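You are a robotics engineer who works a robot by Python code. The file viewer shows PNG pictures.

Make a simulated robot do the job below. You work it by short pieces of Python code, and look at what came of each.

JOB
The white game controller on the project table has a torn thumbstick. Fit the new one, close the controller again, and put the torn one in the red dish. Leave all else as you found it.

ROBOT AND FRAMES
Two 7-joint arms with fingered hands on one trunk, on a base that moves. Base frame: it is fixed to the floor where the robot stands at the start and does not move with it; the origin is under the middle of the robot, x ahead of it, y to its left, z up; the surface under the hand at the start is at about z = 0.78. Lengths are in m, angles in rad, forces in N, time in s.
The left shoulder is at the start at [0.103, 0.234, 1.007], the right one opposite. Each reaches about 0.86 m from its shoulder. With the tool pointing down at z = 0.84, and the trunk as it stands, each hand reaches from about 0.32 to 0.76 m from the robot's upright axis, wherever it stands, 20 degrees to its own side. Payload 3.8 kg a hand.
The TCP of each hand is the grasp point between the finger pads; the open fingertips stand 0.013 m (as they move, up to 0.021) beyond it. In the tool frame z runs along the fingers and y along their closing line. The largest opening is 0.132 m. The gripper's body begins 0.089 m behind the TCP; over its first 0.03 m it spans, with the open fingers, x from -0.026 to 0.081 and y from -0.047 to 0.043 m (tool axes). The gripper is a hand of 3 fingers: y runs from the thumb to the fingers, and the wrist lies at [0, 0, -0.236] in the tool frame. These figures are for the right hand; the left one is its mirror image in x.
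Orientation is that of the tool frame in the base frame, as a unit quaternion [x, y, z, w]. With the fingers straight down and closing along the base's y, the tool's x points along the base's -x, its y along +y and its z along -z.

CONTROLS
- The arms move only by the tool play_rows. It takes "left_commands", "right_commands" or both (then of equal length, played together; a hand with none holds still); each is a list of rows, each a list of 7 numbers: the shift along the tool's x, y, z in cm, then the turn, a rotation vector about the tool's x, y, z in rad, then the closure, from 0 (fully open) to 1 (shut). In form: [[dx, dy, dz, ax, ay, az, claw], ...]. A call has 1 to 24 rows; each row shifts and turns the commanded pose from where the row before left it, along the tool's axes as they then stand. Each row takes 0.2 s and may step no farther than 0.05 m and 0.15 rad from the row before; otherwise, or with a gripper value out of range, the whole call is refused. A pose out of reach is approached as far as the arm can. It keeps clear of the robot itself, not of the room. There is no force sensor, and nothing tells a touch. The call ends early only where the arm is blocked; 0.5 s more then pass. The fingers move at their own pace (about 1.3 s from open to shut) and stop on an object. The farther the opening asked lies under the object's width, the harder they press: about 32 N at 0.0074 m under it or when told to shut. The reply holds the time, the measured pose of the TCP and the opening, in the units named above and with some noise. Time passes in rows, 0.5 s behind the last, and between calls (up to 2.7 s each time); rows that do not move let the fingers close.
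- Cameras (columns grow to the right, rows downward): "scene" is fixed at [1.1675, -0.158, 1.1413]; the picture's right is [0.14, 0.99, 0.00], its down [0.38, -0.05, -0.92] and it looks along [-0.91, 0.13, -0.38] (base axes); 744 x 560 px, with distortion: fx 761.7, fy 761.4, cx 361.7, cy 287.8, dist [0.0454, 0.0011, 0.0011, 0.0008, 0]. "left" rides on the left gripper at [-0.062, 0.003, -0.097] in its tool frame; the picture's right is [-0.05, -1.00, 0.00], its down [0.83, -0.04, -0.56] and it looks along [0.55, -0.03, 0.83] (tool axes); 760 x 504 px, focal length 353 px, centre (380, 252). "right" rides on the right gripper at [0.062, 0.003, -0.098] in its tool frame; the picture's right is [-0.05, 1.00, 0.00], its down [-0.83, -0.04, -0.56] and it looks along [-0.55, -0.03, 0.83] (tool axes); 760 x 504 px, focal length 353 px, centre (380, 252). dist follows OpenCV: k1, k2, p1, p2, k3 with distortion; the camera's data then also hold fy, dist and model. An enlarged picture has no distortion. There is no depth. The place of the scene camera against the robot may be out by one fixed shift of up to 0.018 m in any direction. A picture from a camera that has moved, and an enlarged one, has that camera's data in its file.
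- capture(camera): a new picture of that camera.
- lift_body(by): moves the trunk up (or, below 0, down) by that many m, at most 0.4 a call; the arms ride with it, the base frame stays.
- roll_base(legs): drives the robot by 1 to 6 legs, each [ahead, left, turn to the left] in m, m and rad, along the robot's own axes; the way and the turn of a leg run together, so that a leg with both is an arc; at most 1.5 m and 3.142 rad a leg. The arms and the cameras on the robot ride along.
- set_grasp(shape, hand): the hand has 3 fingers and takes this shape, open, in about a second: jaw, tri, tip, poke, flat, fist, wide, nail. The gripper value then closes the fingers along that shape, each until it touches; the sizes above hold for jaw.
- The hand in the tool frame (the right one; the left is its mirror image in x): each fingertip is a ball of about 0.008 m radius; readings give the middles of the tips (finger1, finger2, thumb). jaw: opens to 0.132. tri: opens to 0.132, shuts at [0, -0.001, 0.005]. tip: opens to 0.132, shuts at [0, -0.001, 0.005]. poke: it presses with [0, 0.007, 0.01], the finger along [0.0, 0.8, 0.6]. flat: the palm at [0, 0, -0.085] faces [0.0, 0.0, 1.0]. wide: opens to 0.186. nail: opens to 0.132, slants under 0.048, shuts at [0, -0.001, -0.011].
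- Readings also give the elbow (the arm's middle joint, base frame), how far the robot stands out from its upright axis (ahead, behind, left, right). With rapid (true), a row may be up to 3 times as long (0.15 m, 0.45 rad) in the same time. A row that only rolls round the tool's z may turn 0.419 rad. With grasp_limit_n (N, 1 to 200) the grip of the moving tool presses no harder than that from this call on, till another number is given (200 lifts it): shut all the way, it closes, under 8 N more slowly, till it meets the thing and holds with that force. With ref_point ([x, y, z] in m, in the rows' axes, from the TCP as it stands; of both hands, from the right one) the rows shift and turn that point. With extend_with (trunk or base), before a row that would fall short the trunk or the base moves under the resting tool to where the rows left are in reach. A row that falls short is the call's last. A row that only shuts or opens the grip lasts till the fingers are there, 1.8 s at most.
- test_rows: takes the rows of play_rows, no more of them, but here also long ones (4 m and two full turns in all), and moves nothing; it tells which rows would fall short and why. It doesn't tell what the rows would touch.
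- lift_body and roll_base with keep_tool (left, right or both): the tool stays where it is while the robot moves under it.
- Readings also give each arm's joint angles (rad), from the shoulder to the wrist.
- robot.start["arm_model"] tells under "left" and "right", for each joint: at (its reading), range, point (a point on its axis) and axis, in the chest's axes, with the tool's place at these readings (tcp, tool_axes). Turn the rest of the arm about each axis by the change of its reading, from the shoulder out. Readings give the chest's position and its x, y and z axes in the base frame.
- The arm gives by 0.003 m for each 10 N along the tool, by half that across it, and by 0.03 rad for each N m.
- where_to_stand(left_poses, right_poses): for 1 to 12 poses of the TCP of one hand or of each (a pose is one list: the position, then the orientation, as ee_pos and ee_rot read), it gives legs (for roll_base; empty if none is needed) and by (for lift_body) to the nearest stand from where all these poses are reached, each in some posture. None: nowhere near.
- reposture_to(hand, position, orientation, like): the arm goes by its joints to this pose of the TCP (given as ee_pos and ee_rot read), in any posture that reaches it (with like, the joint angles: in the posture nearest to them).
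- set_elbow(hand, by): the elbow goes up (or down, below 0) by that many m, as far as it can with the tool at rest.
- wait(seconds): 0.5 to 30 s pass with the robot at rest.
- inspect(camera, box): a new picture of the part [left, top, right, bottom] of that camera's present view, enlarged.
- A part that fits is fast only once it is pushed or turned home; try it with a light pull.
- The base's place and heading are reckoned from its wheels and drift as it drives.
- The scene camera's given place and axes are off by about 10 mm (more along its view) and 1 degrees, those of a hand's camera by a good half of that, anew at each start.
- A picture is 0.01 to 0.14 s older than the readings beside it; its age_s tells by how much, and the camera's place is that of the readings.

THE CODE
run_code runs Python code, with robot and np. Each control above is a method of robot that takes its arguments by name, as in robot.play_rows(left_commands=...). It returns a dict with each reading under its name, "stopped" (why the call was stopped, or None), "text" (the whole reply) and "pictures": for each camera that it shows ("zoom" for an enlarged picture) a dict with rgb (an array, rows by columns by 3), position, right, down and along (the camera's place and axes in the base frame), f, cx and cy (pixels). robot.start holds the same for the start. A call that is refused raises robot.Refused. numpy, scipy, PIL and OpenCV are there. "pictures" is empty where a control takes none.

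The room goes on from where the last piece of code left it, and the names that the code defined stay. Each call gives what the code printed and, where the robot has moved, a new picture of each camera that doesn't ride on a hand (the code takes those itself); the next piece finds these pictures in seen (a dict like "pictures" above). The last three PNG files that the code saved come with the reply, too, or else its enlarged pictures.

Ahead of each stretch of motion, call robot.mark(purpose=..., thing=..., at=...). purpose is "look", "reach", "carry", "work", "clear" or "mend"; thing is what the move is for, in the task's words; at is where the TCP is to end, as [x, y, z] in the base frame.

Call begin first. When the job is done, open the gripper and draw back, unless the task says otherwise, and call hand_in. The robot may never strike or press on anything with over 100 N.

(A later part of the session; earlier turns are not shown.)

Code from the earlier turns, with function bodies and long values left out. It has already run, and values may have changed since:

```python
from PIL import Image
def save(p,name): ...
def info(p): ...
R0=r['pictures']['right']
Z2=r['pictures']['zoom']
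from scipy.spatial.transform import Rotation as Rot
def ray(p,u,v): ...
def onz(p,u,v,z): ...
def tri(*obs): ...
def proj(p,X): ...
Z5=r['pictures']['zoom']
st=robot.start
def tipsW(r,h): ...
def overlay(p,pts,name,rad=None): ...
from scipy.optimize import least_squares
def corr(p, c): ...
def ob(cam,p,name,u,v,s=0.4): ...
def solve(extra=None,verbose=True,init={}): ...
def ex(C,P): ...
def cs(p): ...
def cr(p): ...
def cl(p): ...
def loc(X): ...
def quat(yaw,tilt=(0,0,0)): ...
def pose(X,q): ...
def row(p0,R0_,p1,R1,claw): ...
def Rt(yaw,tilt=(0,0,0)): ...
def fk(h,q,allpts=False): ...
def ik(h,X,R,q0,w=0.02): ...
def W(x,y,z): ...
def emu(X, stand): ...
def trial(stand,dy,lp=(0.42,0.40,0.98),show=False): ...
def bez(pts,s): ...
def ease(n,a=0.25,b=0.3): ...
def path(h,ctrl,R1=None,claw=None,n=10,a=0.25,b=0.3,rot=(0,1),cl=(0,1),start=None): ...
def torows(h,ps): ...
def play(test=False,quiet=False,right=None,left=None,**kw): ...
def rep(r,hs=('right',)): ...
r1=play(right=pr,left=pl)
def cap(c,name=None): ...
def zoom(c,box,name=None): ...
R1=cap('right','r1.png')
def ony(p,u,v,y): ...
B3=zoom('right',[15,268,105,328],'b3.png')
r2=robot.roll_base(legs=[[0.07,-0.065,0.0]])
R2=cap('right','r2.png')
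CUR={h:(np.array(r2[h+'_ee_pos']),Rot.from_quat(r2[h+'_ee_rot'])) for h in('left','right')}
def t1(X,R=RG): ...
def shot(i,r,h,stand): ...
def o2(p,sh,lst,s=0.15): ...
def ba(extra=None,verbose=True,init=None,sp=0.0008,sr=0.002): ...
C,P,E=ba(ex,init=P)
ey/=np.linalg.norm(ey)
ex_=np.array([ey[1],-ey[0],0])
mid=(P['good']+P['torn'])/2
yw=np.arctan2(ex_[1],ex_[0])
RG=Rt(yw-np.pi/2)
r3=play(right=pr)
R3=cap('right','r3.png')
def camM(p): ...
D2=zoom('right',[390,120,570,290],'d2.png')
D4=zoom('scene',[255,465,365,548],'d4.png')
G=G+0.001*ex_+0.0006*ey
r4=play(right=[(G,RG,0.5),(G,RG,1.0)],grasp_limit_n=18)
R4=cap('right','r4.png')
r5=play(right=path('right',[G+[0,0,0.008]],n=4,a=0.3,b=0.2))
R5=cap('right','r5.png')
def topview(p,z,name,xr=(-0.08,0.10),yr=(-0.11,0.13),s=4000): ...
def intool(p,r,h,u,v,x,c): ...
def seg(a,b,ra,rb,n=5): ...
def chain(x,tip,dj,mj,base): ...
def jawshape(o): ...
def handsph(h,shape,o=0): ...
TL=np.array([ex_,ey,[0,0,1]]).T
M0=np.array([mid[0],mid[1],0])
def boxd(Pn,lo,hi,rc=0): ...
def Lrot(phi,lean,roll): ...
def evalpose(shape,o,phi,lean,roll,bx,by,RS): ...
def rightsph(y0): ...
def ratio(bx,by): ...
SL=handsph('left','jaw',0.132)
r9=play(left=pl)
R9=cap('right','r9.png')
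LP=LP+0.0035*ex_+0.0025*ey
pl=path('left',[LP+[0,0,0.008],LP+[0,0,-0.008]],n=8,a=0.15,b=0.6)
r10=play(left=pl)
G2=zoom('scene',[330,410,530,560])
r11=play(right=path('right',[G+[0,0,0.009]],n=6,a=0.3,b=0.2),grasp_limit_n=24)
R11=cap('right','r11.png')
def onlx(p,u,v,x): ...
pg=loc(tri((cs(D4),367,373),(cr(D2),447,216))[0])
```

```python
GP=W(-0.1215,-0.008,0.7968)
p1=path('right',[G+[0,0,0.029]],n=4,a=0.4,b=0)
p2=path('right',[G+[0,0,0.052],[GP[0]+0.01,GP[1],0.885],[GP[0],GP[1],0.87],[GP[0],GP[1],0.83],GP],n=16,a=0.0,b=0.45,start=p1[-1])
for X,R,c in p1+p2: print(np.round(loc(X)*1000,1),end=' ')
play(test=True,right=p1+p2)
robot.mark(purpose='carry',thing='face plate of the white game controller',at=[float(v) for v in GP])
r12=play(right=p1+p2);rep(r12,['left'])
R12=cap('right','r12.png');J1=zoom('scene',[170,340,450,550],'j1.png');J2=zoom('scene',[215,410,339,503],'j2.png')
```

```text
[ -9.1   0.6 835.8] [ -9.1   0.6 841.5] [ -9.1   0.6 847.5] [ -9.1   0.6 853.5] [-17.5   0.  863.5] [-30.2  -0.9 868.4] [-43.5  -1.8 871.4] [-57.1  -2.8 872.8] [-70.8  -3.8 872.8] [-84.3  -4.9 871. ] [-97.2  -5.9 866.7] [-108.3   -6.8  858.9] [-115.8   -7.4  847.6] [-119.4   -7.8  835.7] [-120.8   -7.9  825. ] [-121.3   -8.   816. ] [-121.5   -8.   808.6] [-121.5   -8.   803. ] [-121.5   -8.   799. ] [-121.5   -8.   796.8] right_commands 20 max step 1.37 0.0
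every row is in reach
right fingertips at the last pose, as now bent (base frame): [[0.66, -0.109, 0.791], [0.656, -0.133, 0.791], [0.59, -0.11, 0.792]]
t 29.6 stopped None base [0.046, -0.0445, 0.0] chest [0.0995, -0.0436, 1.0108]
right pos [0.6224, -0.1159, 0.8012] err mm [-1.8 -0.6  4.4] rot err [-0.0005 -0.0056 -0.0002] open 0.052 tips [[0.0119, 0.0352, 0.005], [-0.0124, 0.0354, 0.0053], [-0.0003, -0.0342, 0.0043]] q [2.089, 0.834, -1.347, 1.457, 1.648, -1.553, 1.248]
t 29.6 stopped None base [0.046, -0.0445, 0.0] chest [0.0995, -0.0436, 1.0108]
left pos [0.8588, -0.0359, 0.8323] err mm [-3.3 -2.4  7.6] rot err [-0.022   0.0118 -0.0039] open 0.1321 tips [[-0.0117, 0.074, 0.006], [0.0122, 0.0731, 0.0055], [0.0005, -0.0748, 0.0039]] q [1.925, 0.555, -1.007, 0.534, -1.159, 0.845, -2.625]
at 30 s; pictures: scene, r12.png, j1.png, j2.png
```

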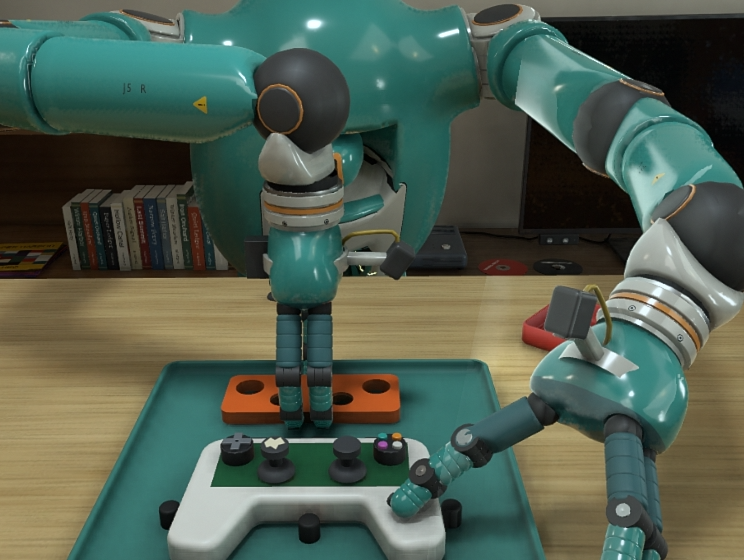

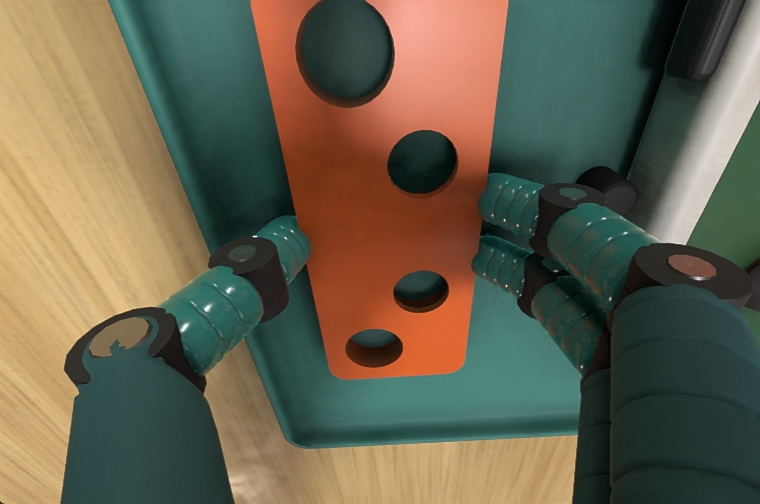

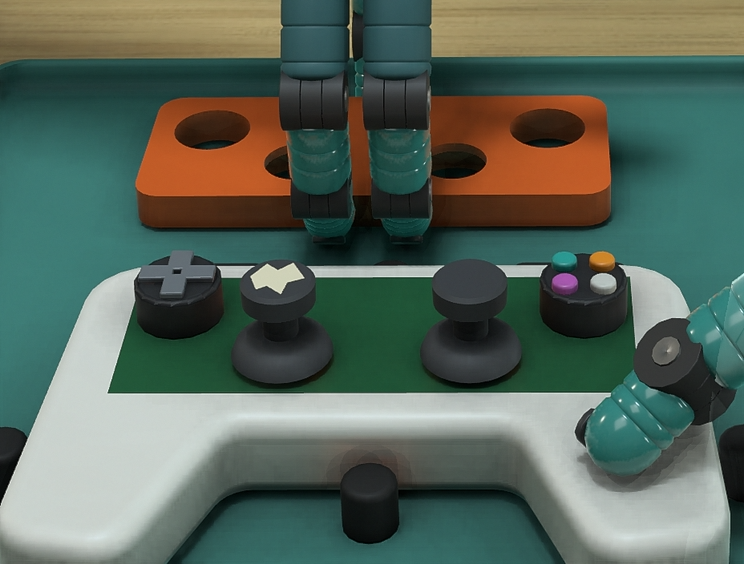

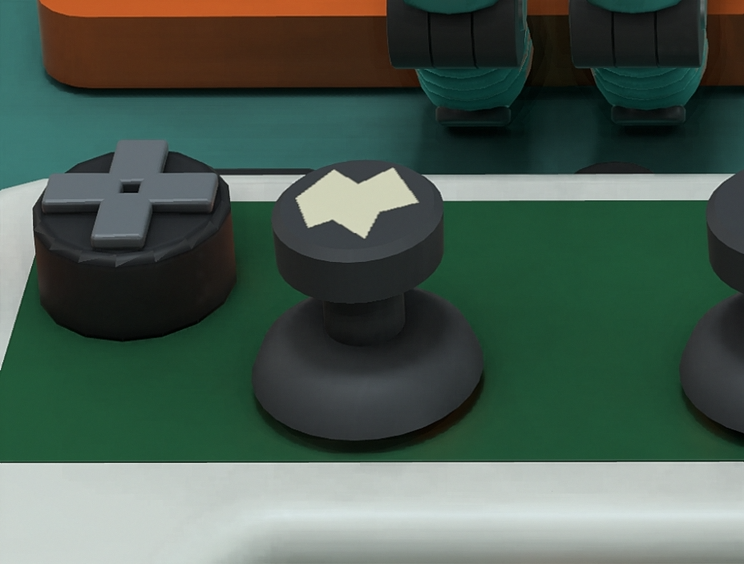

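```python
# plate's far face: top edge gives x, bottom edge gives z
for zt_ in(0.799,0.800,0.801,0.802):
    a=loc(onz(cs(J2),250,14,zt_));print(zt_,a,onlx(cs(J2),250,88,a[0]))
print('hand: far edge',[loc(onz(cr(R12),u,v,0.8005)) for u,v in[(503,50),(470,330)]],'near edge',[loc(onz(cr(R12),u,v,0.8005)) for u,v in[(261,50),(322,340)]])
def circ(c,r,n=72): return [np.array(c)+r*np.array([np.cos(a),np.sin(a),0]) for a in np.linspace(0,2*np.pi,n)]
def drawc(p,cs_,name,col=(255,255,0)):
    im=np.asarray(p['rgb']).astype(np.uint8).copy()
    for c in cs_:
        for X in c[::2]:
            u,v=proj(p,X)
            if 0<=u<im.shape[1]-1 and 0<=v<im.shape[0]-1: im[int(v):int(v)+2,int(u):int(u)+2]=col
    Image.fromarray(im).save(name)
T0=onz(cs(J2),358.5,204,P['torn'][2]);print('torn now',loc(T0))
for n,v,r in[('cap side top',262,.0095),('cap side bottom',303,.0095),('neck foot',346,.0046),('skirt rim',440,.013)]: print(n,onlx(cs(J2),358,v,loc(T0)[0]+r))
def stickcircs(T,H=0.0226): return [circ(T,.0085),circ(T-[0,0,.001],.0095),circ(T-[0,0,.0065],.0095),circ(T-[0,0,H],.013)]
drawc(cs(J2),stickcircs(T0),'k1.png');drawc(cs(Z2),stickcircs(P['new']),'k2.png');drawc(cr(B3),stickcircs(P['new']),'k3.png')
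print('board edge',loc(onz(cs(J2),400,462,0.8115)))
```

```text
0.799 [-0.097  -0.0515  0.799 ] [-0.097  -0.0522  0.7873]
0.8 [-0.0954 -0.0512  0.8   ] [-0.0954 -0.0519  0.7884]
0.801 [-0.0938 -0.0509  0.801 ] [-0.0938 -0.0517  0.7894]
0.802 [-0.0923 -0.0506  0.802 ] [-0.0923 -0.0514  0.7904]
hand: far edge [array([-0.093 ,  0.0427,  0.8005]), array([-0.0929, -0.0564,  0.8005])] near edge [array([-0.1529,  0.0463,  0.8005]), array([-0.1534, -0.0573,  0.8005])]
torn now [-0.0006 -0.024   0.8357]
cap side top [ 0.0089 -0.023   0.8347]
cap side bottom [ 0.0089 -0.0233  0.8293]
neck foot [ 0.004  -0.0244  0.82  ]
skirt rim [ 0.0124 -0.0238  0.8136]
board edge [ 0.0135 -0.0191  0.8115]
at 30 s; pictures: k1.png, k2.png, k3.png
```

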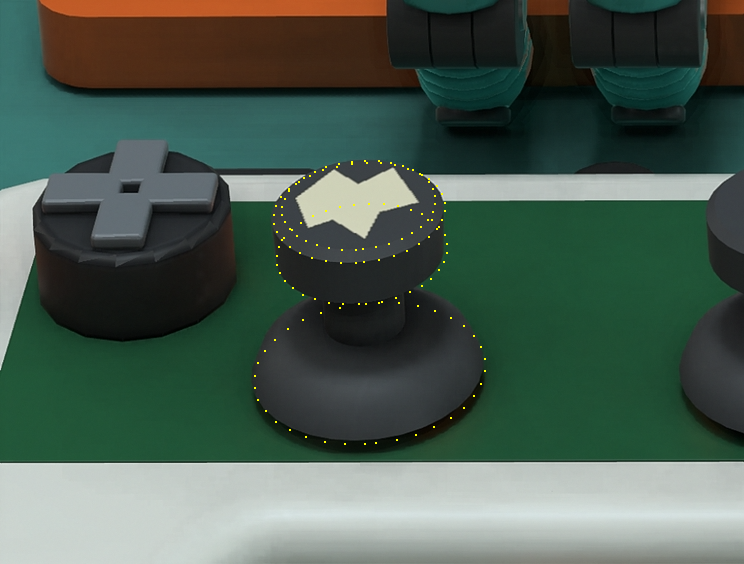

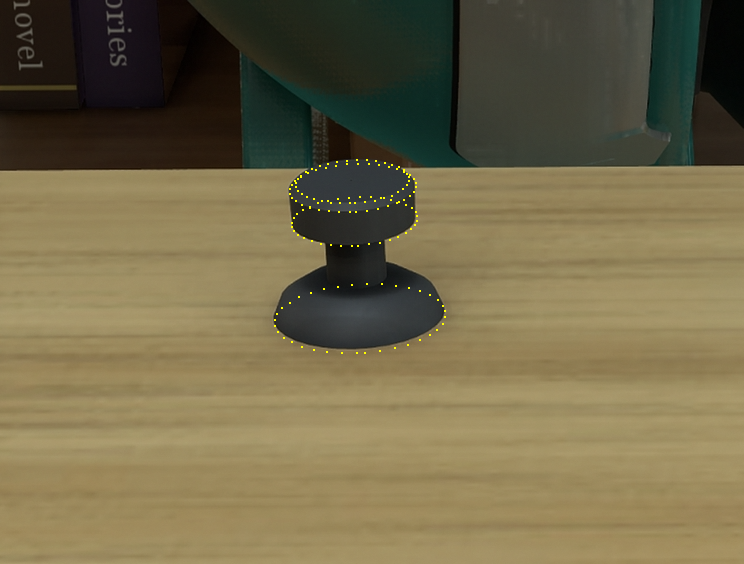

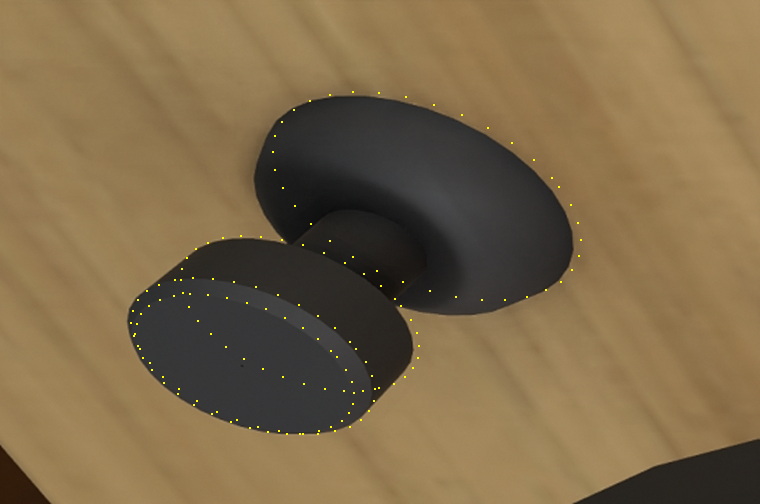

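```python
TS=T0.copy()
BIAS=np.array([0.001,0.001,0.0])
GS=TS-0.0027*ex_+BIAS;GS[2]=0.8365
LP2=LP-0.021*ex_-0.018*ey
p0=[(GP+[0,0,0.003],RG,0.46),(GP+[0,0,0.004],RG,0.46),(GP+[0,0,0.006],RG,0.46)]
p1=path('right',[GP+[0,0,0.06],GP+[0,0,0.085],GS+[-0.02,0,0.05],GS+[0,0,0.04],GS],None,0.745,n=16,a=0.15,b=0.4,cl=(0.2,0.7),start=p0[-1])
pr=p0+p1
l0=[(*CUR['left'],0.0)]*3
l1=path('left',[LP+[0,0,0.012],LP2+[0,0,0.02],LP2+[0,0,0.006],LP2+[0,0,-0.015]],n=14,a=0.2,b=0.4);pl=l0+l1+[l1[-1]]*2
for (X,R,c),(Xl,Rl,_) in zip(pr,pl):
    S=handsph('right','jaw',0.132*(1-c));Pr=(R.apply(S[:,:3])+X-M0)@TL
    Pn=(Rl.apply(SL[:,:3])+Xl-M0)@TL
    d=(np.linalg.norm(Pn[:,None]-Pr[None],axis=2)-SL[:,3][:,None]-S[:,3][None]).min()
    dc=min((boxd(Pr,lo,hi,rc)-S[:,3]).min() for lo,hi,rc in[([-.046,-.08,.79],[.025,.08,.8115],.005),([-.0095,-.0335,.81],[.0095,-.0145,.8357],.0095),([-.0095,.0145,.81],[.0095,.0335,.8357],.0095),([-.032,-.065,.81],[-.007,-.04,.825],.012)])
    dl=(boxd(Pn,[-.0095,.0145,.81],[.0095,.0335,.8357],.0095)-SL[:,3]).min()
    print(np.round(loc(X)*1000,1),round(c,2),'thumb',np.round((Pn[0])*1000,1),'hands %.3f ctrl %.3f leftstick %.3f'%(d,dc,dl))
play(test=True,right=pr,left=pl)
```

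```text
[-121.5   -8.   799.8] 0.46 thumb [ 44.3  63.3 811.2] hands 0.104 ctrl 0.015 leftstick 0.042
[-121.5   -8.   800.8] 0.46 thumb [ 44.3  63.3 811.2] hands 0.104 ctrl 0.016 leftstick 0.042
[-121.5   -8.   802.8] 0.46 thumb [ 44.3  63.3 811.2] hands 0.104 ctrl 0.016 leftstick 0.042
[-121.5   -8.   807.4] 0.46 thumb [ 44.3  63.3 812.7] hands 0.105 ctrl 0.018 leftstick 0.042
[-121.3   -8.   817.9] 0.46 thumb [ 43.8  62.9 816. ] hands 0.106 ctrl 0.022 leftstick 0.041
[-119.6   -8.3  833.6] 0.46 thumb [ 42.3  61.6 820.8] hands 0.105 ctrl 0.026 leftstick 0.039
[-114.3   -9.3  848.4] 0.49 thumb [ 39.6  59.3 825.3] hands 0.101 ctrl 0.033 leftstick 0.036
[-104.1  -10.9  860.4] 0.53 thumb [ 36.   56.2 828.5] hands 0.094 ctrl 0.040 leftstick 0.031
[-90.6 -13.1 868.4] 0.58 thumb [ 31.8  52.6 830. ] hands 0.085 ctrl 0.042 leftstick 0.025
[-75.7 -15.3 873.2] 0.63 thumb [ 27.7  49.  828.5] hands 0.076 ctrl 0.038 leftstick 0.020
[-60.2 -17.5 875.6] 0.67 thumb [ 25.   46.8 824. ] hands 0.070 ctrl 0.033 leftstick 0.016
[-44.5 -19.6 875.7] 0.72 thumb [ 23.8  45.8 818.6] hands 0.067 ctrl 0.028 leftstick 0.015
[-28.9 -21.3 873.1] 0.74 thumb [ 23.4  45.4 813.9] hands 0.061 ctrl 0.024 leftstick 0.014
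[-16.3 -22.4 867.7] 0.74 thumb [ 23.3  45.3 810.1] hands 0.053 ctrl 0.019 leftstick 0.014
[ -8.  -22.9 859.7] 0.74 thumb [ 23.3  45.3 807.2] hands 0.047 ctrl 0.014 leftstick 0.014
[ -4.1 -22.9 851.2] 0.74 thumb [ 23.3  45.3 805.2] hands 0.044 ctrl 0.010 leftstick 0.015
[ -2.8 -22.9 844.1] 0.74 thumb [ 23.3  45.3 804.2] hands 0.042 ctrl 0.008 leftstick 0.015
[ -2.5 -22.8 839.2] 0.74 thumb [ 23.3  45.3 804.2] hands 0.041 ctrl 0.008 leftstick 0.015
[ -2.5 -22.8 836.5] 0.74 thumb [ 23.3  45.3 804.2] hands 0.041 ctrl 0.008 leftstick 0.015
right_commands 19 max step 1.58 0.0
left_commands 19 max step 0.57 0.0
every row is in reach
left fingertips at the last pose, as now bent (base frame): [[0.908, -0.026, 0.834], [0.904, -0.013, 0.815], [0.774, -0.087, 0.804]]
right fingertips at the last pose, as now bent (base frame): [[0.775, -0.143, 0.831], [0.771, -0.167, 0.831], [0.705, -0.144, 0.832]]
at 30 s; pictures: scene
```

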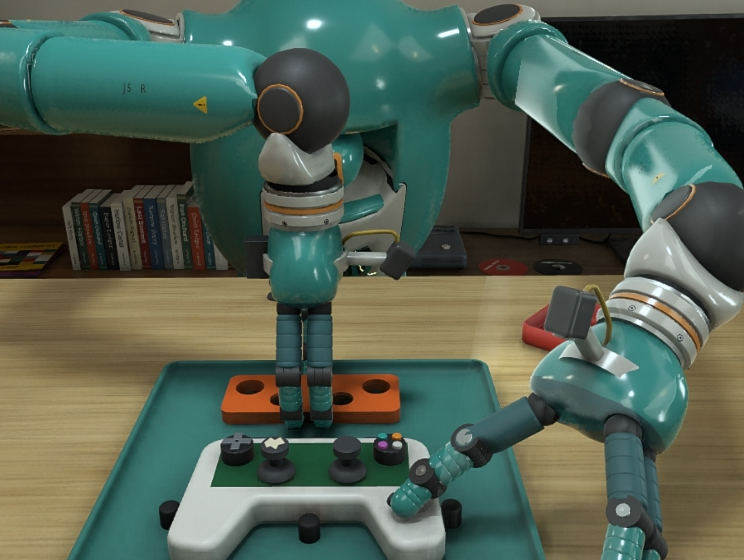

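```python
la=path('left',[LP+[0,0,0.005]],n=3,a=0.4,b=0)
lb=path('left',[LP+[0,0,0.014],LP2+[0,0,0.014],LP2+[0,0,0.005]],n=6,a=0,b=0,start=la[-1])
lc=path('left',[LP2+[0,0,-0.015]],n=7,a=0,b=0.5,start=lb[-1])
pl=l0+la+lb+lc
robot.mark(purpose='reach',thing='torn thumbstick',at=[float(v) for v in GS])
r13=play(right=pr,left=pl)
print([loc(x) for x in tipsW(r13,'left')],[loc(x) for x in tipsW(r13,'right')])
R13=cap('right','r13.png');K1=zoom('right',[300,150,480,310]);overlay(cr(K1),tipsW(r13,'right'),'k1.png',0.008)
K2=zoom('scene',[215,410,339,503]);overlay(cs(K2),tipsW(r13,'right'),'k2.png',0.008)
```

```text
Traceback (most recent call last):
  File "code41", line 7, in <module>
    r13=play(right=pr,left=pl)
  File "code13", line 31, in play
    r=robot.play_rows(**args,**kw);LAST['r']=r
Refused: give rows for one hand, or as many for the one as for the other
at 30 s; pictures: none, as the robot has not moved
```

```python
def ease(n,a=0.25,b=0.3):
    t=(np.arange(n)+0.5)/n;v=np.minimum(1,np.minimum(t/a if a else 9+0*t,(1-t)/b if b else 9+0*t)*0.9+0.1);return np.cumsum(v)/v.sum()
lb=path('left',[LP+[0,0,0.014],LP2+[0,0,0.014],LP2+[0,0,0.005]],n=6,a=0,b=0,start=la[-1])
pl=l0+la+lb+lc;print(len(pl),len(pr))
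r13=play(right=pr,left=pl)
print([loc(x) for x in tipsW(r13,'left')],[loc(x) for x in tipsW(r13,'right')])
R13=cap('right','r13.png');K1=zoom('right',[300,150,480,310]);overlay(cr(K1),tipsW(r13,'right'),'k1.png',0.008)
K2=zoom('scene',[215,410,339,503]);overlay(cs(K2),tipsW(r13,'right'),'k2.png',0.008)
```

```text
19 19
t 34.2 stopped None base [0.046, -0.0445, 0.0] chest [0.0998, -0.0433, 1.0107]
right pos [0.7375, -0.1495, 0.837] err mm [-1.8 -0.5  0.5] rot err [-0.0015 -0.0013 -0.0002] open 0.0345 tips [[0.0124, 0.0245, 0.0046], [-0.0122, 0.0247, 0.0048], [0.0004, -0.0264, 0.0031]] q [2.171, 0.574, -1.309, 0.644, 1.604, -1.656, 0.709]
left pos [0.8373, -0.0491, 0.8308] err mm [-1.2 -1.2 13.1] rot err [-0.0417  0.0265  0.0009] open 0.132 tips [[-0.0117, 0.074, 0.006], [0.0122, 0.0731, 0.0055], [0.0005, -0.0748, 0.0039]] q [1.876, 0.649, -1.058, 0.796, -1.215, 0.756, -2.431]
[array([0.1432, 0.1268, 0.8445]), array([0.1357, 0.1383, 0.825 ]), array([0.0212, 0.0441, 0.8208])] [array([ 0.0204, -0.0112,  0.8324]), array([ 0.0206, -0.0358,  0.8323]), array([-0.0305, -0.0232,  0.8339])]
at 34 s; pictures: scene, r13.png, k1.png, k2.png
```

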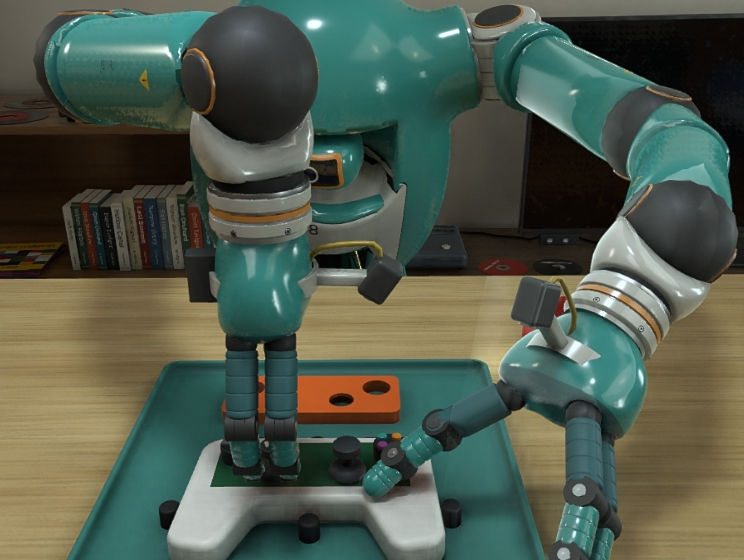

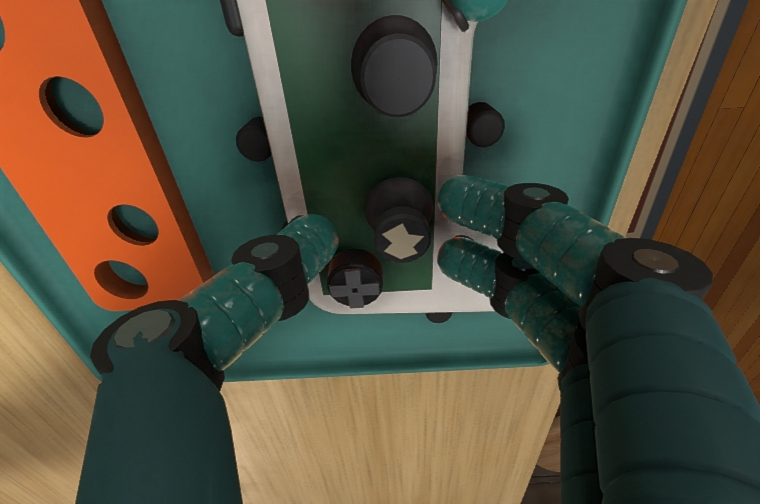

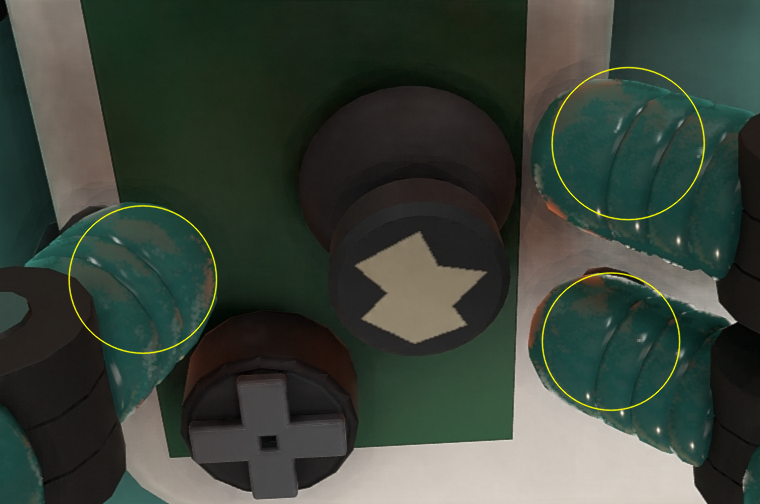

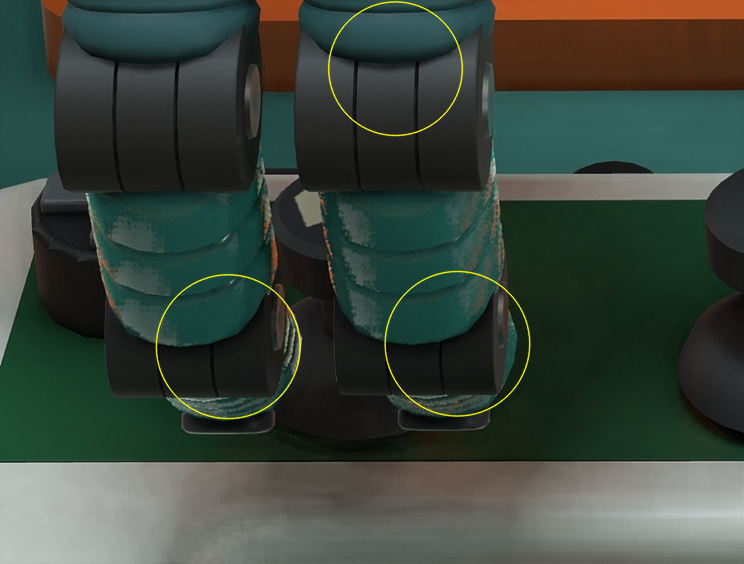

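```python
smp=[(R0,st),(R1,r1),(R2,r2),(R3,r3),(R4,r4),(R5,r5),(R9,r9),(R11,r11),(R12,r12),(R13,r13)]
mp=np.array([Rot.from_quat(r['right_ee_rot']).inv().apply(np.array(p['position'])-r['right_ee_pos']) for p,r in smp]);print(mp.mean(0),mp.std(0))
mr=Rot.from_matrix([Rot.from_quat(r['right_ee_rot']).inv().as_matrix()@camM(p) for p,r in smp]).mean().as_matrix()
def toolcam(p):
    q=dict(p);q['position']=mp.mean(0);q['right'],q['down'],q['along']=mr.T;return corr(q,C['right'])
TC=toolcam(R13);print(info(TC))
def pnp(p,obs,X0,R0_=None):
    # pose of the camera from known world points
    def f(x):
        q=corr(p,x);return np.concatenate([(proj(q,X)-uv)/pp['f']*np.linalg.norm(X-q['position'])*1000 for pp,X,uv in obs for q in [corr(pp,x)]])
    return least_squares(f,np.zeros(6),x_scale=0.01)
tear={'tA':(486,273),'tB':(420,231),'tC':(356,266),'tD':(362,322),'tE':(467,325)}
shape={n:P[n]-P['torn'] for n in tear}
def fit_tear(p,uv):
    Rl=RG.inv().as_matrix()
    def f(x): return np.concatenate([proj(toolcam(p),x[:3]+Rot.from_euler('z',x[3]).apply(Rl@shape[n]))-uv[n] for n in uv])
    s=least_squares(f,[0,0,0,0.],x_scale=0.001);return s.x,np.abs(s.fun).max()
print('tear in tool',fit_tear(K1,tear))
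for z in(0,0.001,0.002): 
    o,d=ray(toolcam(K1),417,285);print('cap top centre in tool',o+d*(z-o[2])/d[2])
overlay(toolcam(K1),np.array([[.012,.0252,.0048],[-.012,.0252,.0048],[0,-.0255,.004]]),'k1.png',0.008)
print('nail mid',onlx(cs(K2),336,421,0.027),'stick',loc(TS))
print('camera implied TCP',loc(np.array(R13['position'])-RG.apply(mp.mean(0))),loc(np.array(r13['right_ee_pos'])))
print('pred',[(n,proj(cr(K1),P[n]-P['torn']+TS)) for n in('torn','dpad')],(417,285),(268,442))
```

```text
[ 0.062   0.0032 -0.0965] [0.0008 0.0007 0.0011]
{'position': [0.0619, -0.0018, -0.0979], 'right': [-0.0564, 0.9983, -0.0153], 'down': [-0.8269, -0.0553, -0.5596], 'along': [-0.5595, -0.0189, 0.8286], 'f': 352.6, 'cx': 380.0, 'cy': 252.0, 'age_s': 0.025}
tear in tool (array([-0.0005,  0.0036,  0.0003, -0.0069]), np.float64(2.051956715474603))
cap top centre in tool [-0.0002  0.0034  0.    ]
cap top centre in tool [-0.0008  0.0035  0.001 ]
cap top centre in tool [-0.0014  0.0035  0.002 ]
nail mid [ 0.027  -0.0237  0.8274] stick [-0.0006 -0.024   0.8357]
camera implied TCP [-0.0048 -0.0235  0.8368] [-0.0041 -0.0236  0.837 ]
pred [('torn', array([424.2503, 279.0281])), ('dpad', array([274.8794, 436.3746]))] (417, 285) (268, 442)
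at 34 s; pictures: k1.png
```

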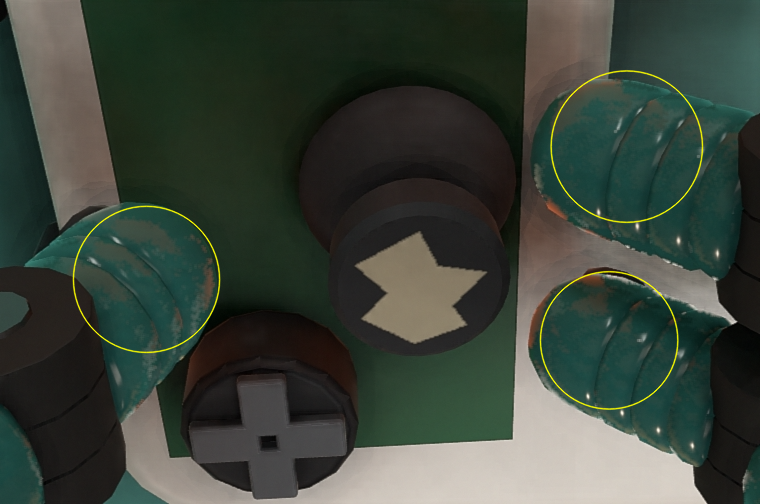

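```python
GS=GS+0.0018*ex_-0.0003*ey
robot.mark(purpose='reach',thing='torn thumbstick',at=[float(v) for v in GS])
r14=play(right=[(GS,RG,0.77),(GS,RG,0.8),(GS,RG,1.0)],grasp_limit_n=18)
R14=cap('right','r14.png');K3=zoom('right',[300,150,480,310],'k3.png');K4=zoom('scene',[215,410,339,503],'k4.png')
```

```text
t 36.5 stopped None base [0.046, -0.0445, 0.0] chest [0.0997, -0.0434, 1.0107]
right pos [0.7393, -0.1502, 0.836] err mm [-1.7 -0.6 -0.5] rot err [-0.0015 -0.0013 -0.0002] open 0.0089 tips [[0.0116, 0.0117, 0.0048], [-0.0116, 0.0121, 0.0051], [-0.0001, -0.013, 0.0041]] q [2.173, 0.56, -1.309, 0.611, 1.602, -1.656, 0.689]
at 36 s; pictures: scene, r14.png, k3.png, k4.png
```

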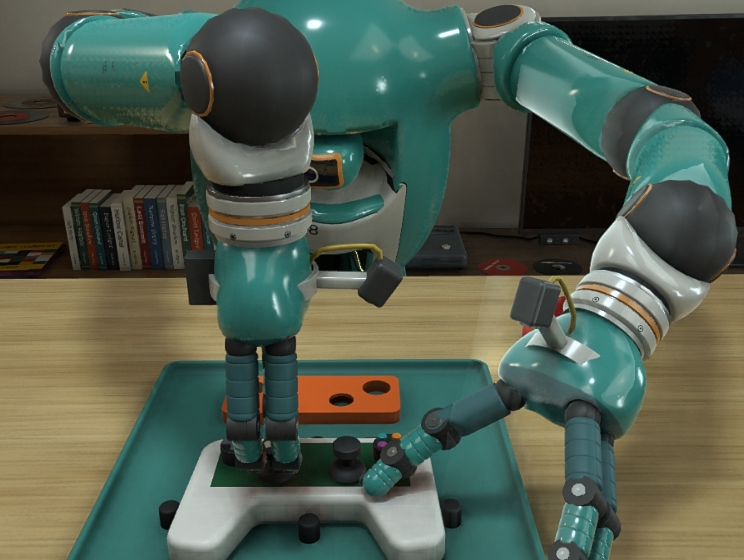

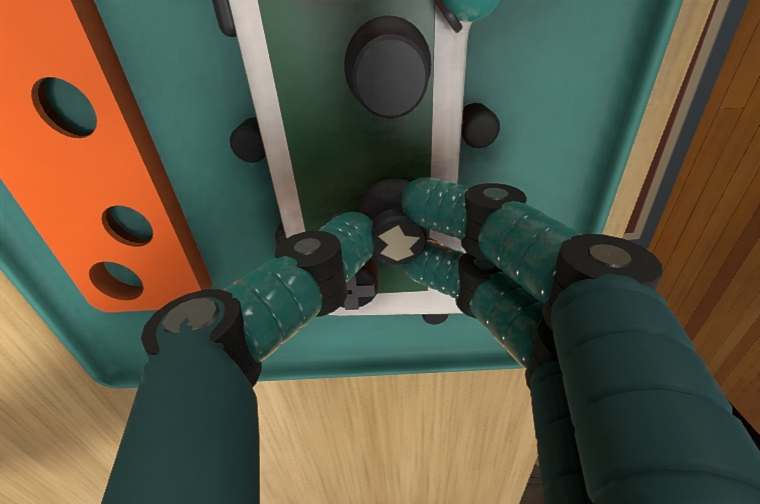

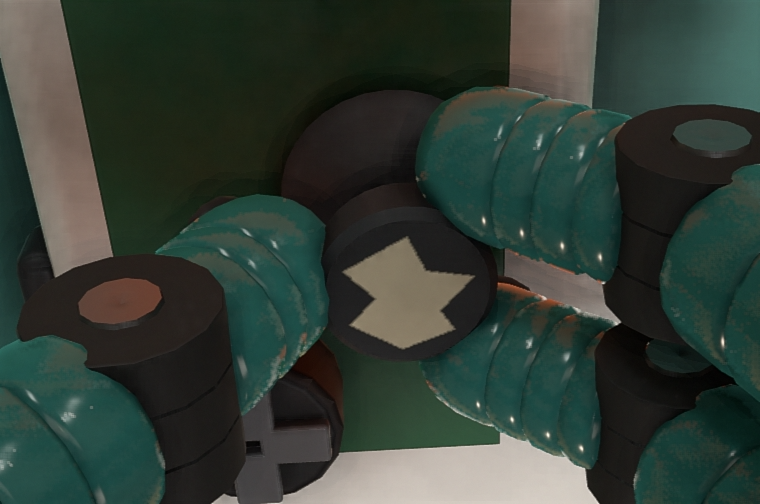

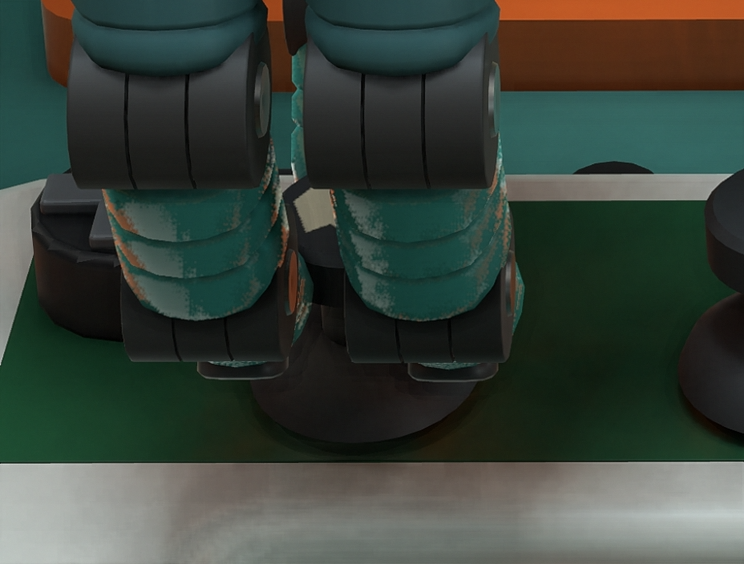

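```python
robot.mark(purpose='work',thing='torn thumbstick',at=[float(v) for v in GS+[0,0,0.022]])
r15=play(right=path('right',[GS+[0,0,0.022]],n=10,a=0.5,b=0.2));rep(r15,['left'])
R15=cap('right','r15.png');K5=zoom('right',[300,110,480,310],'k5.png');K6=zoom('scene',[215,400,339,493],'k6.png')
```

```text
t 38.8 stopped None base [0.046, -0.0445, 0.0] chest [0.0998, -0.0434, 1.0107]
right pos [0.7407, -0.1493, 0.8582] err mm [-0.3  0.3 -0.3] rot err [-0.0015 -0.0013 -0.0018] open 0.0089 tips [[0.0122, 0.0131, 0.0051], [-0.0116, 0.0121, 0.0051], [0.0004, -0.0118, 0.0041]] q [2.208, 0.55, -1.297, 0.572, 1.6, -1.695, 0.672]
t 38.8 stopped None base [0.046, -0.0445, 0.0] chest [0.0998, -0.0434, 1.0107]
left pos [0.8372, -0.049, 0.8309] err mm [-1.3 -1.1 13.2] rot err [-0.0407  0.0268  0.0042] open 0.1319 tips [[-0.0117, 0.074, 0.006], [0.0122, 0.0731, 0.0055], [0.0005, -0.0748, 0.0039]] q [1.874, 0.651, -1.058, 0.799, -1.216, 0.754, -2.429]
at 39 s; pictures: scene, r15.png, k5.png, k6.png
```

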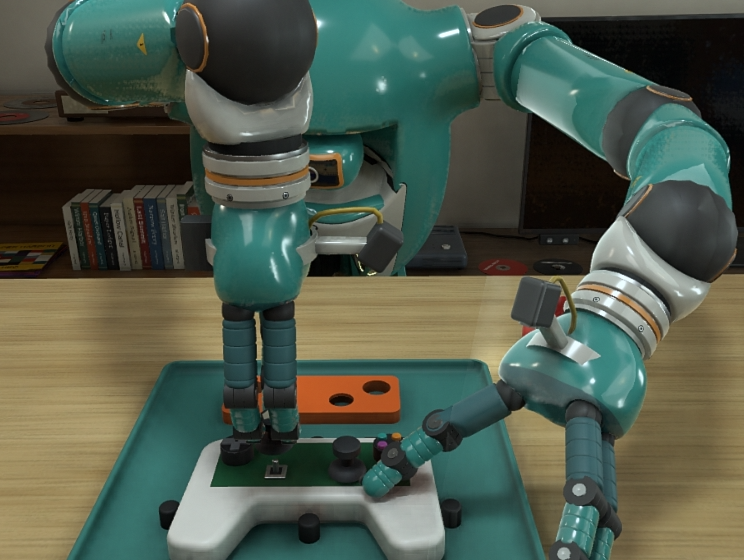

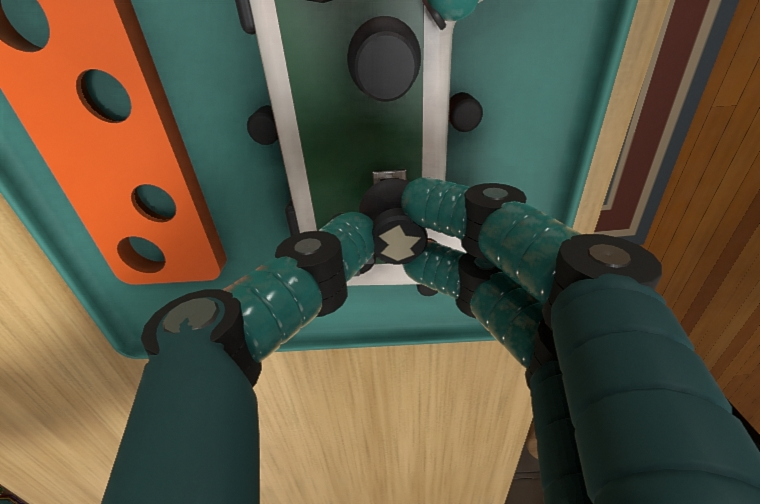

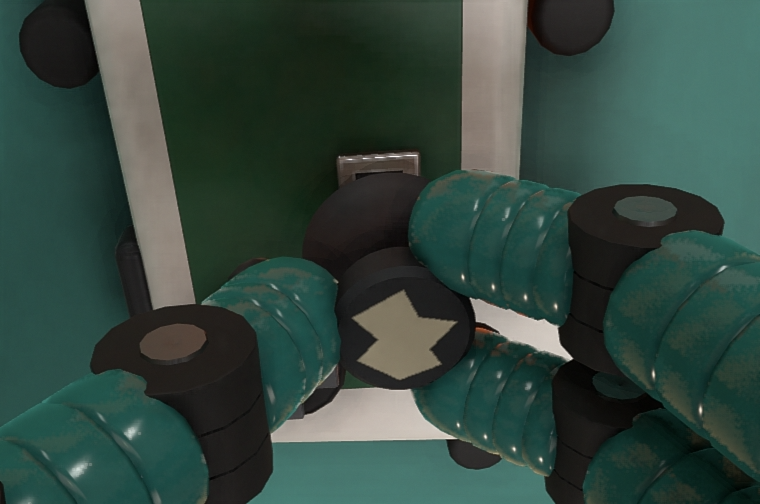

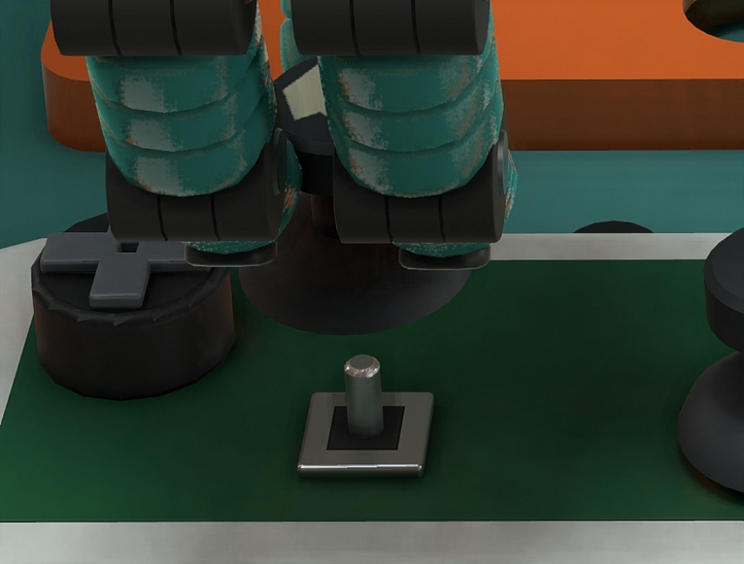

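```python
K7=zoom('right',[300,150,480,310]) # torn stick free in the grip, for reference
dish=(P['dA']+P['dC'])/2
RD=Rt(yw-np.pi/2-np.radians(35))
GD=np.array([dish[0],dish[1],0.835])-0.002*RD.apply([0,1,0])
la=path('left',[LP2+[0,0,0.012]],n=4,a=0.4,b=0)
lb=path('left',[LP2+[0,0.005,0.06],[0.80,0.25,0.95],[0.60,0.43,0.97]],n=17,a=0.2,b=0.3,start=la[-1])
pl=la+lb+[lb[-1]]*3
rr=path('right',[GS+[-0.01,0,0.06],[0.57,-0.09,0.90],GD+[0,0,0.07],GD],RD,None,n=20,a=0.3,b=0.3,rot=(0.15,0.85))
pr=[(*CUR['right'],1.0)]*4+rr
for (X,R,c),(Xl,Rl,_) in zip(pr,pl):
    S=handsph('right','jaw',0.01);Pr=(R.apply(S[:,:3])+X-M0)@TL
    Pn=(Rl.apply(SL[:,:3])+Xl-M0)@TL
    d=(np.linalg.norm(Pn[:,None]-Pr[None],axis=2)-SL[:,3][:,None]-S[:,3][None]).min()
    dl=min((boxd(Pn,lo,hi,rc)-SL[:,3]).min() for lo,hi,rc in[([-.0095,.0145,.81],[.0095,.0335,.8357],.0095),([-.032,.04,.81],[-.007,.065,.826],.012)])
    print(np.round(loc(X)*1000),np.round(Xl,3),'hands %.3f left-ctrl %.3f'%(d,dl))
play(test=True,right=pr,left=pl)
```

```text
[ -1. -23. 858.] [ 0.838 -0.048  0.821] hands 0.043 left-ctrl 0.010
[ -1. -23. 858.] [ 0.838 -0.048  0.828] hands 0.042 left-ctrl 0.011
[ -1. -23. 858.] [ 0.838 -0.048  0.837] hands 0.040 left-ctrl 0.013
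[ -1. -23. 858.] [ 0.838 -0.048  0.845] hands 0.040 left-ctrl 0.014
[ -3. -23. 863.] [ 0.838 -0.044  0.854] hands 0.044 left-ctrl 0.017
[ -9. -22. 869.] [ 0.835 -0.027  0.867] hands 0.058 left-ctrl 0.030
[-21. -19. 875.] [0.83  0.002 0.881] hands 0.082 left-ctrl 0.046
[-37. -13. 881.] [0.82  0.041 0.895] hands 0.097 left-ctrl 0.078
[-56.  -3. 885.] [0.809 0.081 0.907] hands 0.113 left-ctrl 0.115
[-78.  10. 889.] [0.796 0.121 0.917] hands 0.128 left-ctrl 0.154
[-102.   26.  892.] [0.781 0.16  0.926] hands 0.141 left-ctrl 0.193
[-123.   44.  893.] [0.764 0.199 0.934] hands 0.153 left-ctrl 0.233
[-144.   64.  894.] [0.746 0.237 0.941] hands 0.164 left-ctrl 0.274
[-163.   85.  893.] [0.725 0.274 0.948] hands 0.175 left-ctrl 0.314
[-182.  106.  892.] [0.703 0.31  0.954] hands 0.184 left-ctrl 0.354
[-199.  129.  890.] [0.678 0.345 0.959] hands 0.193 left-ctrl 0.394
[-214.  153.  887.] [0.654 0.374 0.963] hands 0.199 left-ctrl 0.430
[-229.  176.  882.] [0.634 0.397 0.966] hands 0.198 left-ctrl 0.458
[-241.  199.  876.] [0.617 0.414 0.968] hands 0.194 left-ctrl 0.479
[-250.  217.  868.] [0.606 0.425 0.969] hands 0.186 left-ctrl 0.493
[-256.  231.  858.] [0.6  0.43 0.97] hands 0.177 left-ctrl 0.501
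[-260.  240.  848.] [0.6  0.43 0.97] hands 0.167 left-ctrl 0.501
[-261.  243.  840.] [0.6  0.43 0.97] hands 0.164 left-ctrl 0.501
[-261.  243.  835.] [0.6  0.43 0.97] hands 0.164 left-ctrl 0.501
right_commands 24 max step 2.84 0.06
left_commands 24 max step 4.3 0.0
every row is in reach
left fingertips at the last pose, as now bent (base frame): [[0.67, 0.452, 0.987], [0.666, 0.466, 0.967], [0.537, 0.392, 0.957]]
right fingertips at the last pose, as now bent (base frame): [[0.543, 0.154, 0.829], [0.526, 0.137, 0.829], [0.517, 0.163, 0.83]]
at 39 s; pictures: scene, 215_zoom.png
```

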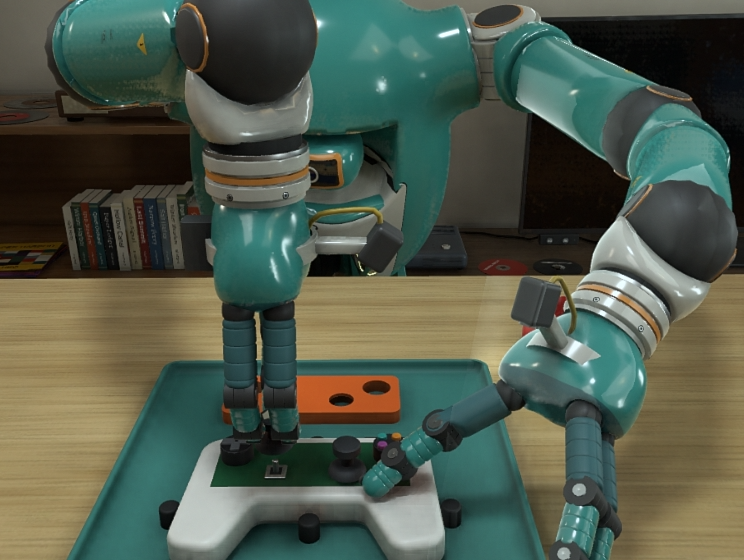

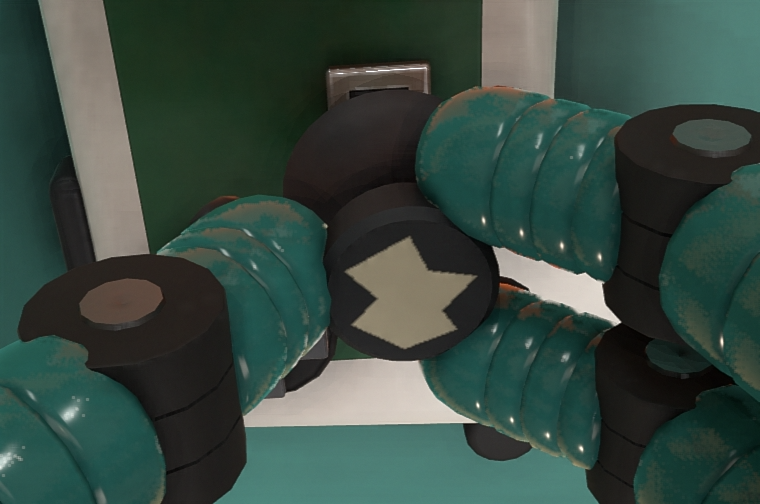

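```python
robot.mark(purpose='carry',thing='torn thumbstick',at=[float(GD[0]),float(GD[1]),0.807])
r16=play(right=pr,left=pl)
R16=cap('right','r16.png');M1=zoom('scene',[505,270,645,375],'m1.png');M2=zoom('scene',[215,410,339,503],'m2.png')
```

```text
t 44.6 stopped None base [0.046, -0.0445, 0.0] chest [0.1015, -0.0432, 1.0114]
right pos [0.5256, 0.1537, 0.8336] err mm [-1.1 -1.3 -1.4] rot err [-0.0008  0.0018  0.0023] open 0.0089 tips [[0.0122, 0.0131, 0.0051], [-0.0116, 0.0121, 0.0051], [0.0004, -0.0118, 0.0041]] q [2.33, 0.124, -1.349, 0.974, 1.714, -1.593, 2.121]
left pos [0.6023, 0.4291, 0.9703] err mm [ 2.3 -0.9  0.3] rot err [-0.0024 -0.0022 -0.0016] open 0.1319 tips [[-0.0117, 0.074, 0.006], [0.0122, 0.0731, 0.0055], [0.0005, -0.0748, 0.0039]] q [0.658, 1.854, -0.079, 1.196, -0.447, 1.311, -3.016]
at 45 s; pictures: scene, r16.png, m1.png, m2.png
```

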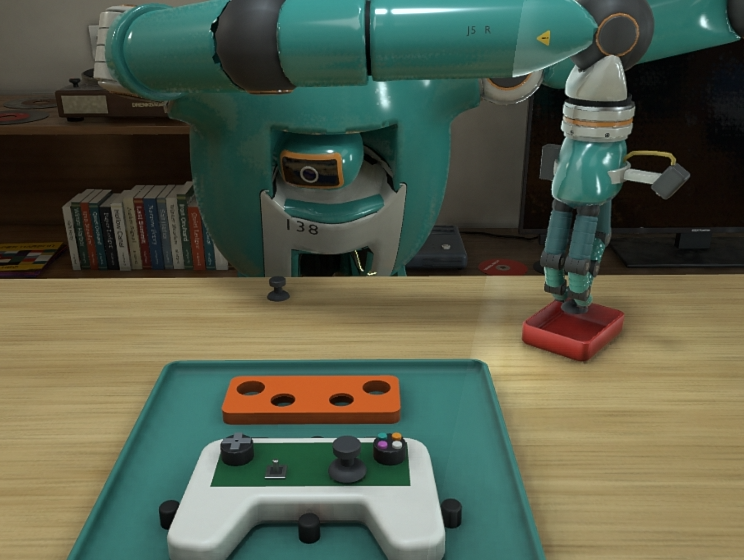

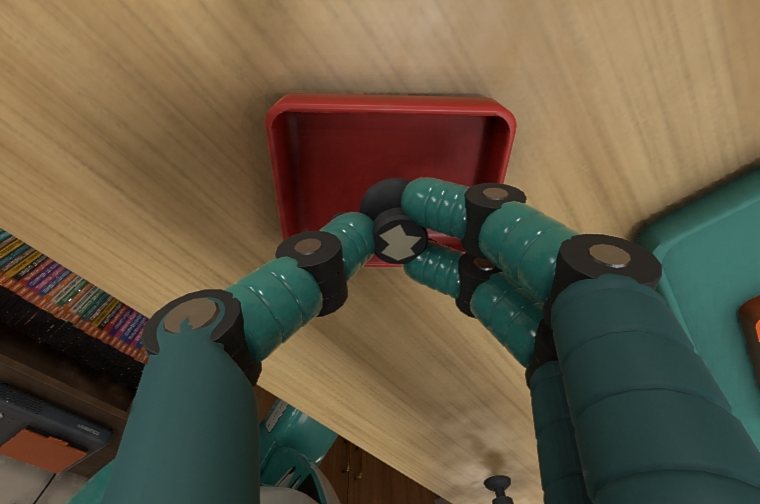

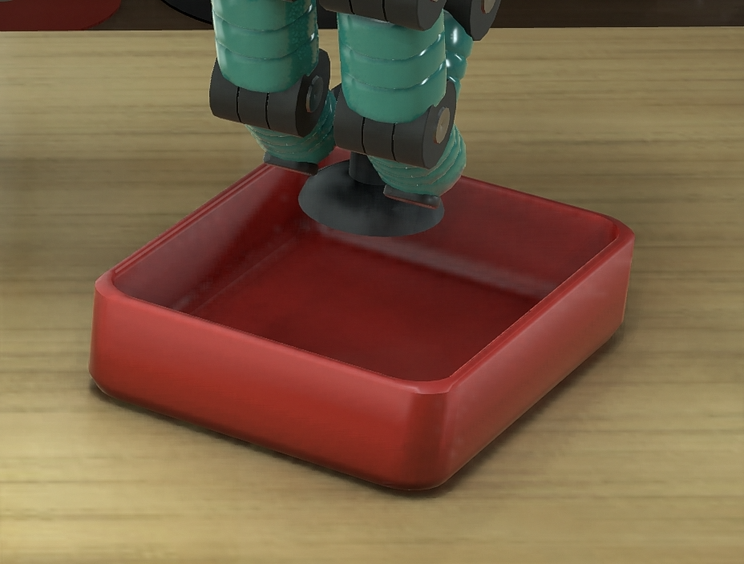

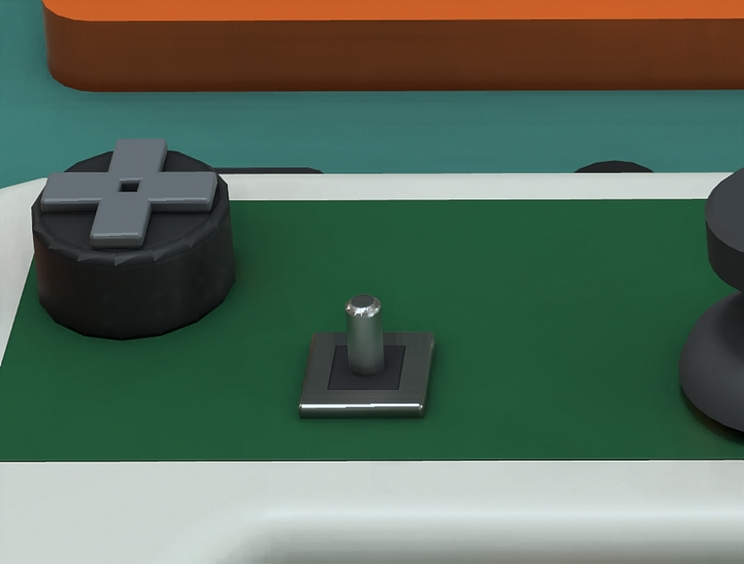

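```python
M3=zoom('right',[250,80,530,280],'m3.png')
cn=[onz(cr(R16),u,v,0.8015) for u,v in[(271,112),(511,116)]]
print(cn,P['dB'],P['dC'])
print('rim corners',tri((cr(R16),271,112),(cs(Z5),313,103)),tri((cr(R16),511,116),(cs(Z5),432,347)))
print([RD.inv().apply(onz(cr(R16),u,v,0.8015)-np.array(r16['right_ee_pos'])) for u,v in[(390,104),(380,266),(274,180),(505,170)]])
print('floor corner',tri((cr(R16),298,118),(cs(Z5),303,195)))
# the post
PT=onlx(cs(M2),363.5,301.5,-0.0003);print('post top',PT,'post foot',onlx(cs(M2),366.5,366,-0.0003),'dpad',loc(onz(cs(M2),128.5,185.5,P['dpad'][2])),loc(P['dpad']))
```

```text
[array([0.5222, 0.206 , 0.8015]), array([0.5787, 0.1425, 0.8015])] [0.4747 0.1639 0.8026] [0.5239 0.2063 0.8026]
rim corners (array([0.5103, 0.18  , 0.8092]), [0.029213749730421484, 0.029213749730421543]) (array([0.5786, 0.1432, 0.8029]), [9.076706571637301e-05, 9.076706571645133e-05])
[array([0.0354, 0.0029, 0.0321]), array([-0.0344, -0.0042,  0.0321]), array([ 0.01  , -0.0435,  0.0321]), array([0.0088, 0.0467, 0.0321])]
floor corner (array([0.5098, 0.1758, 0.7895]), [0.025379423057313662, 0.025379423057313714])
post top [-0.0003 -0.0241  0.8228] post foot [-0.0003 -0.0242  0.8141] dpad [-0.0199 -0.0535  0.8249] [-0.0189 -0.0533  0.8249]
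at 45 s; pictures: m3.png
```

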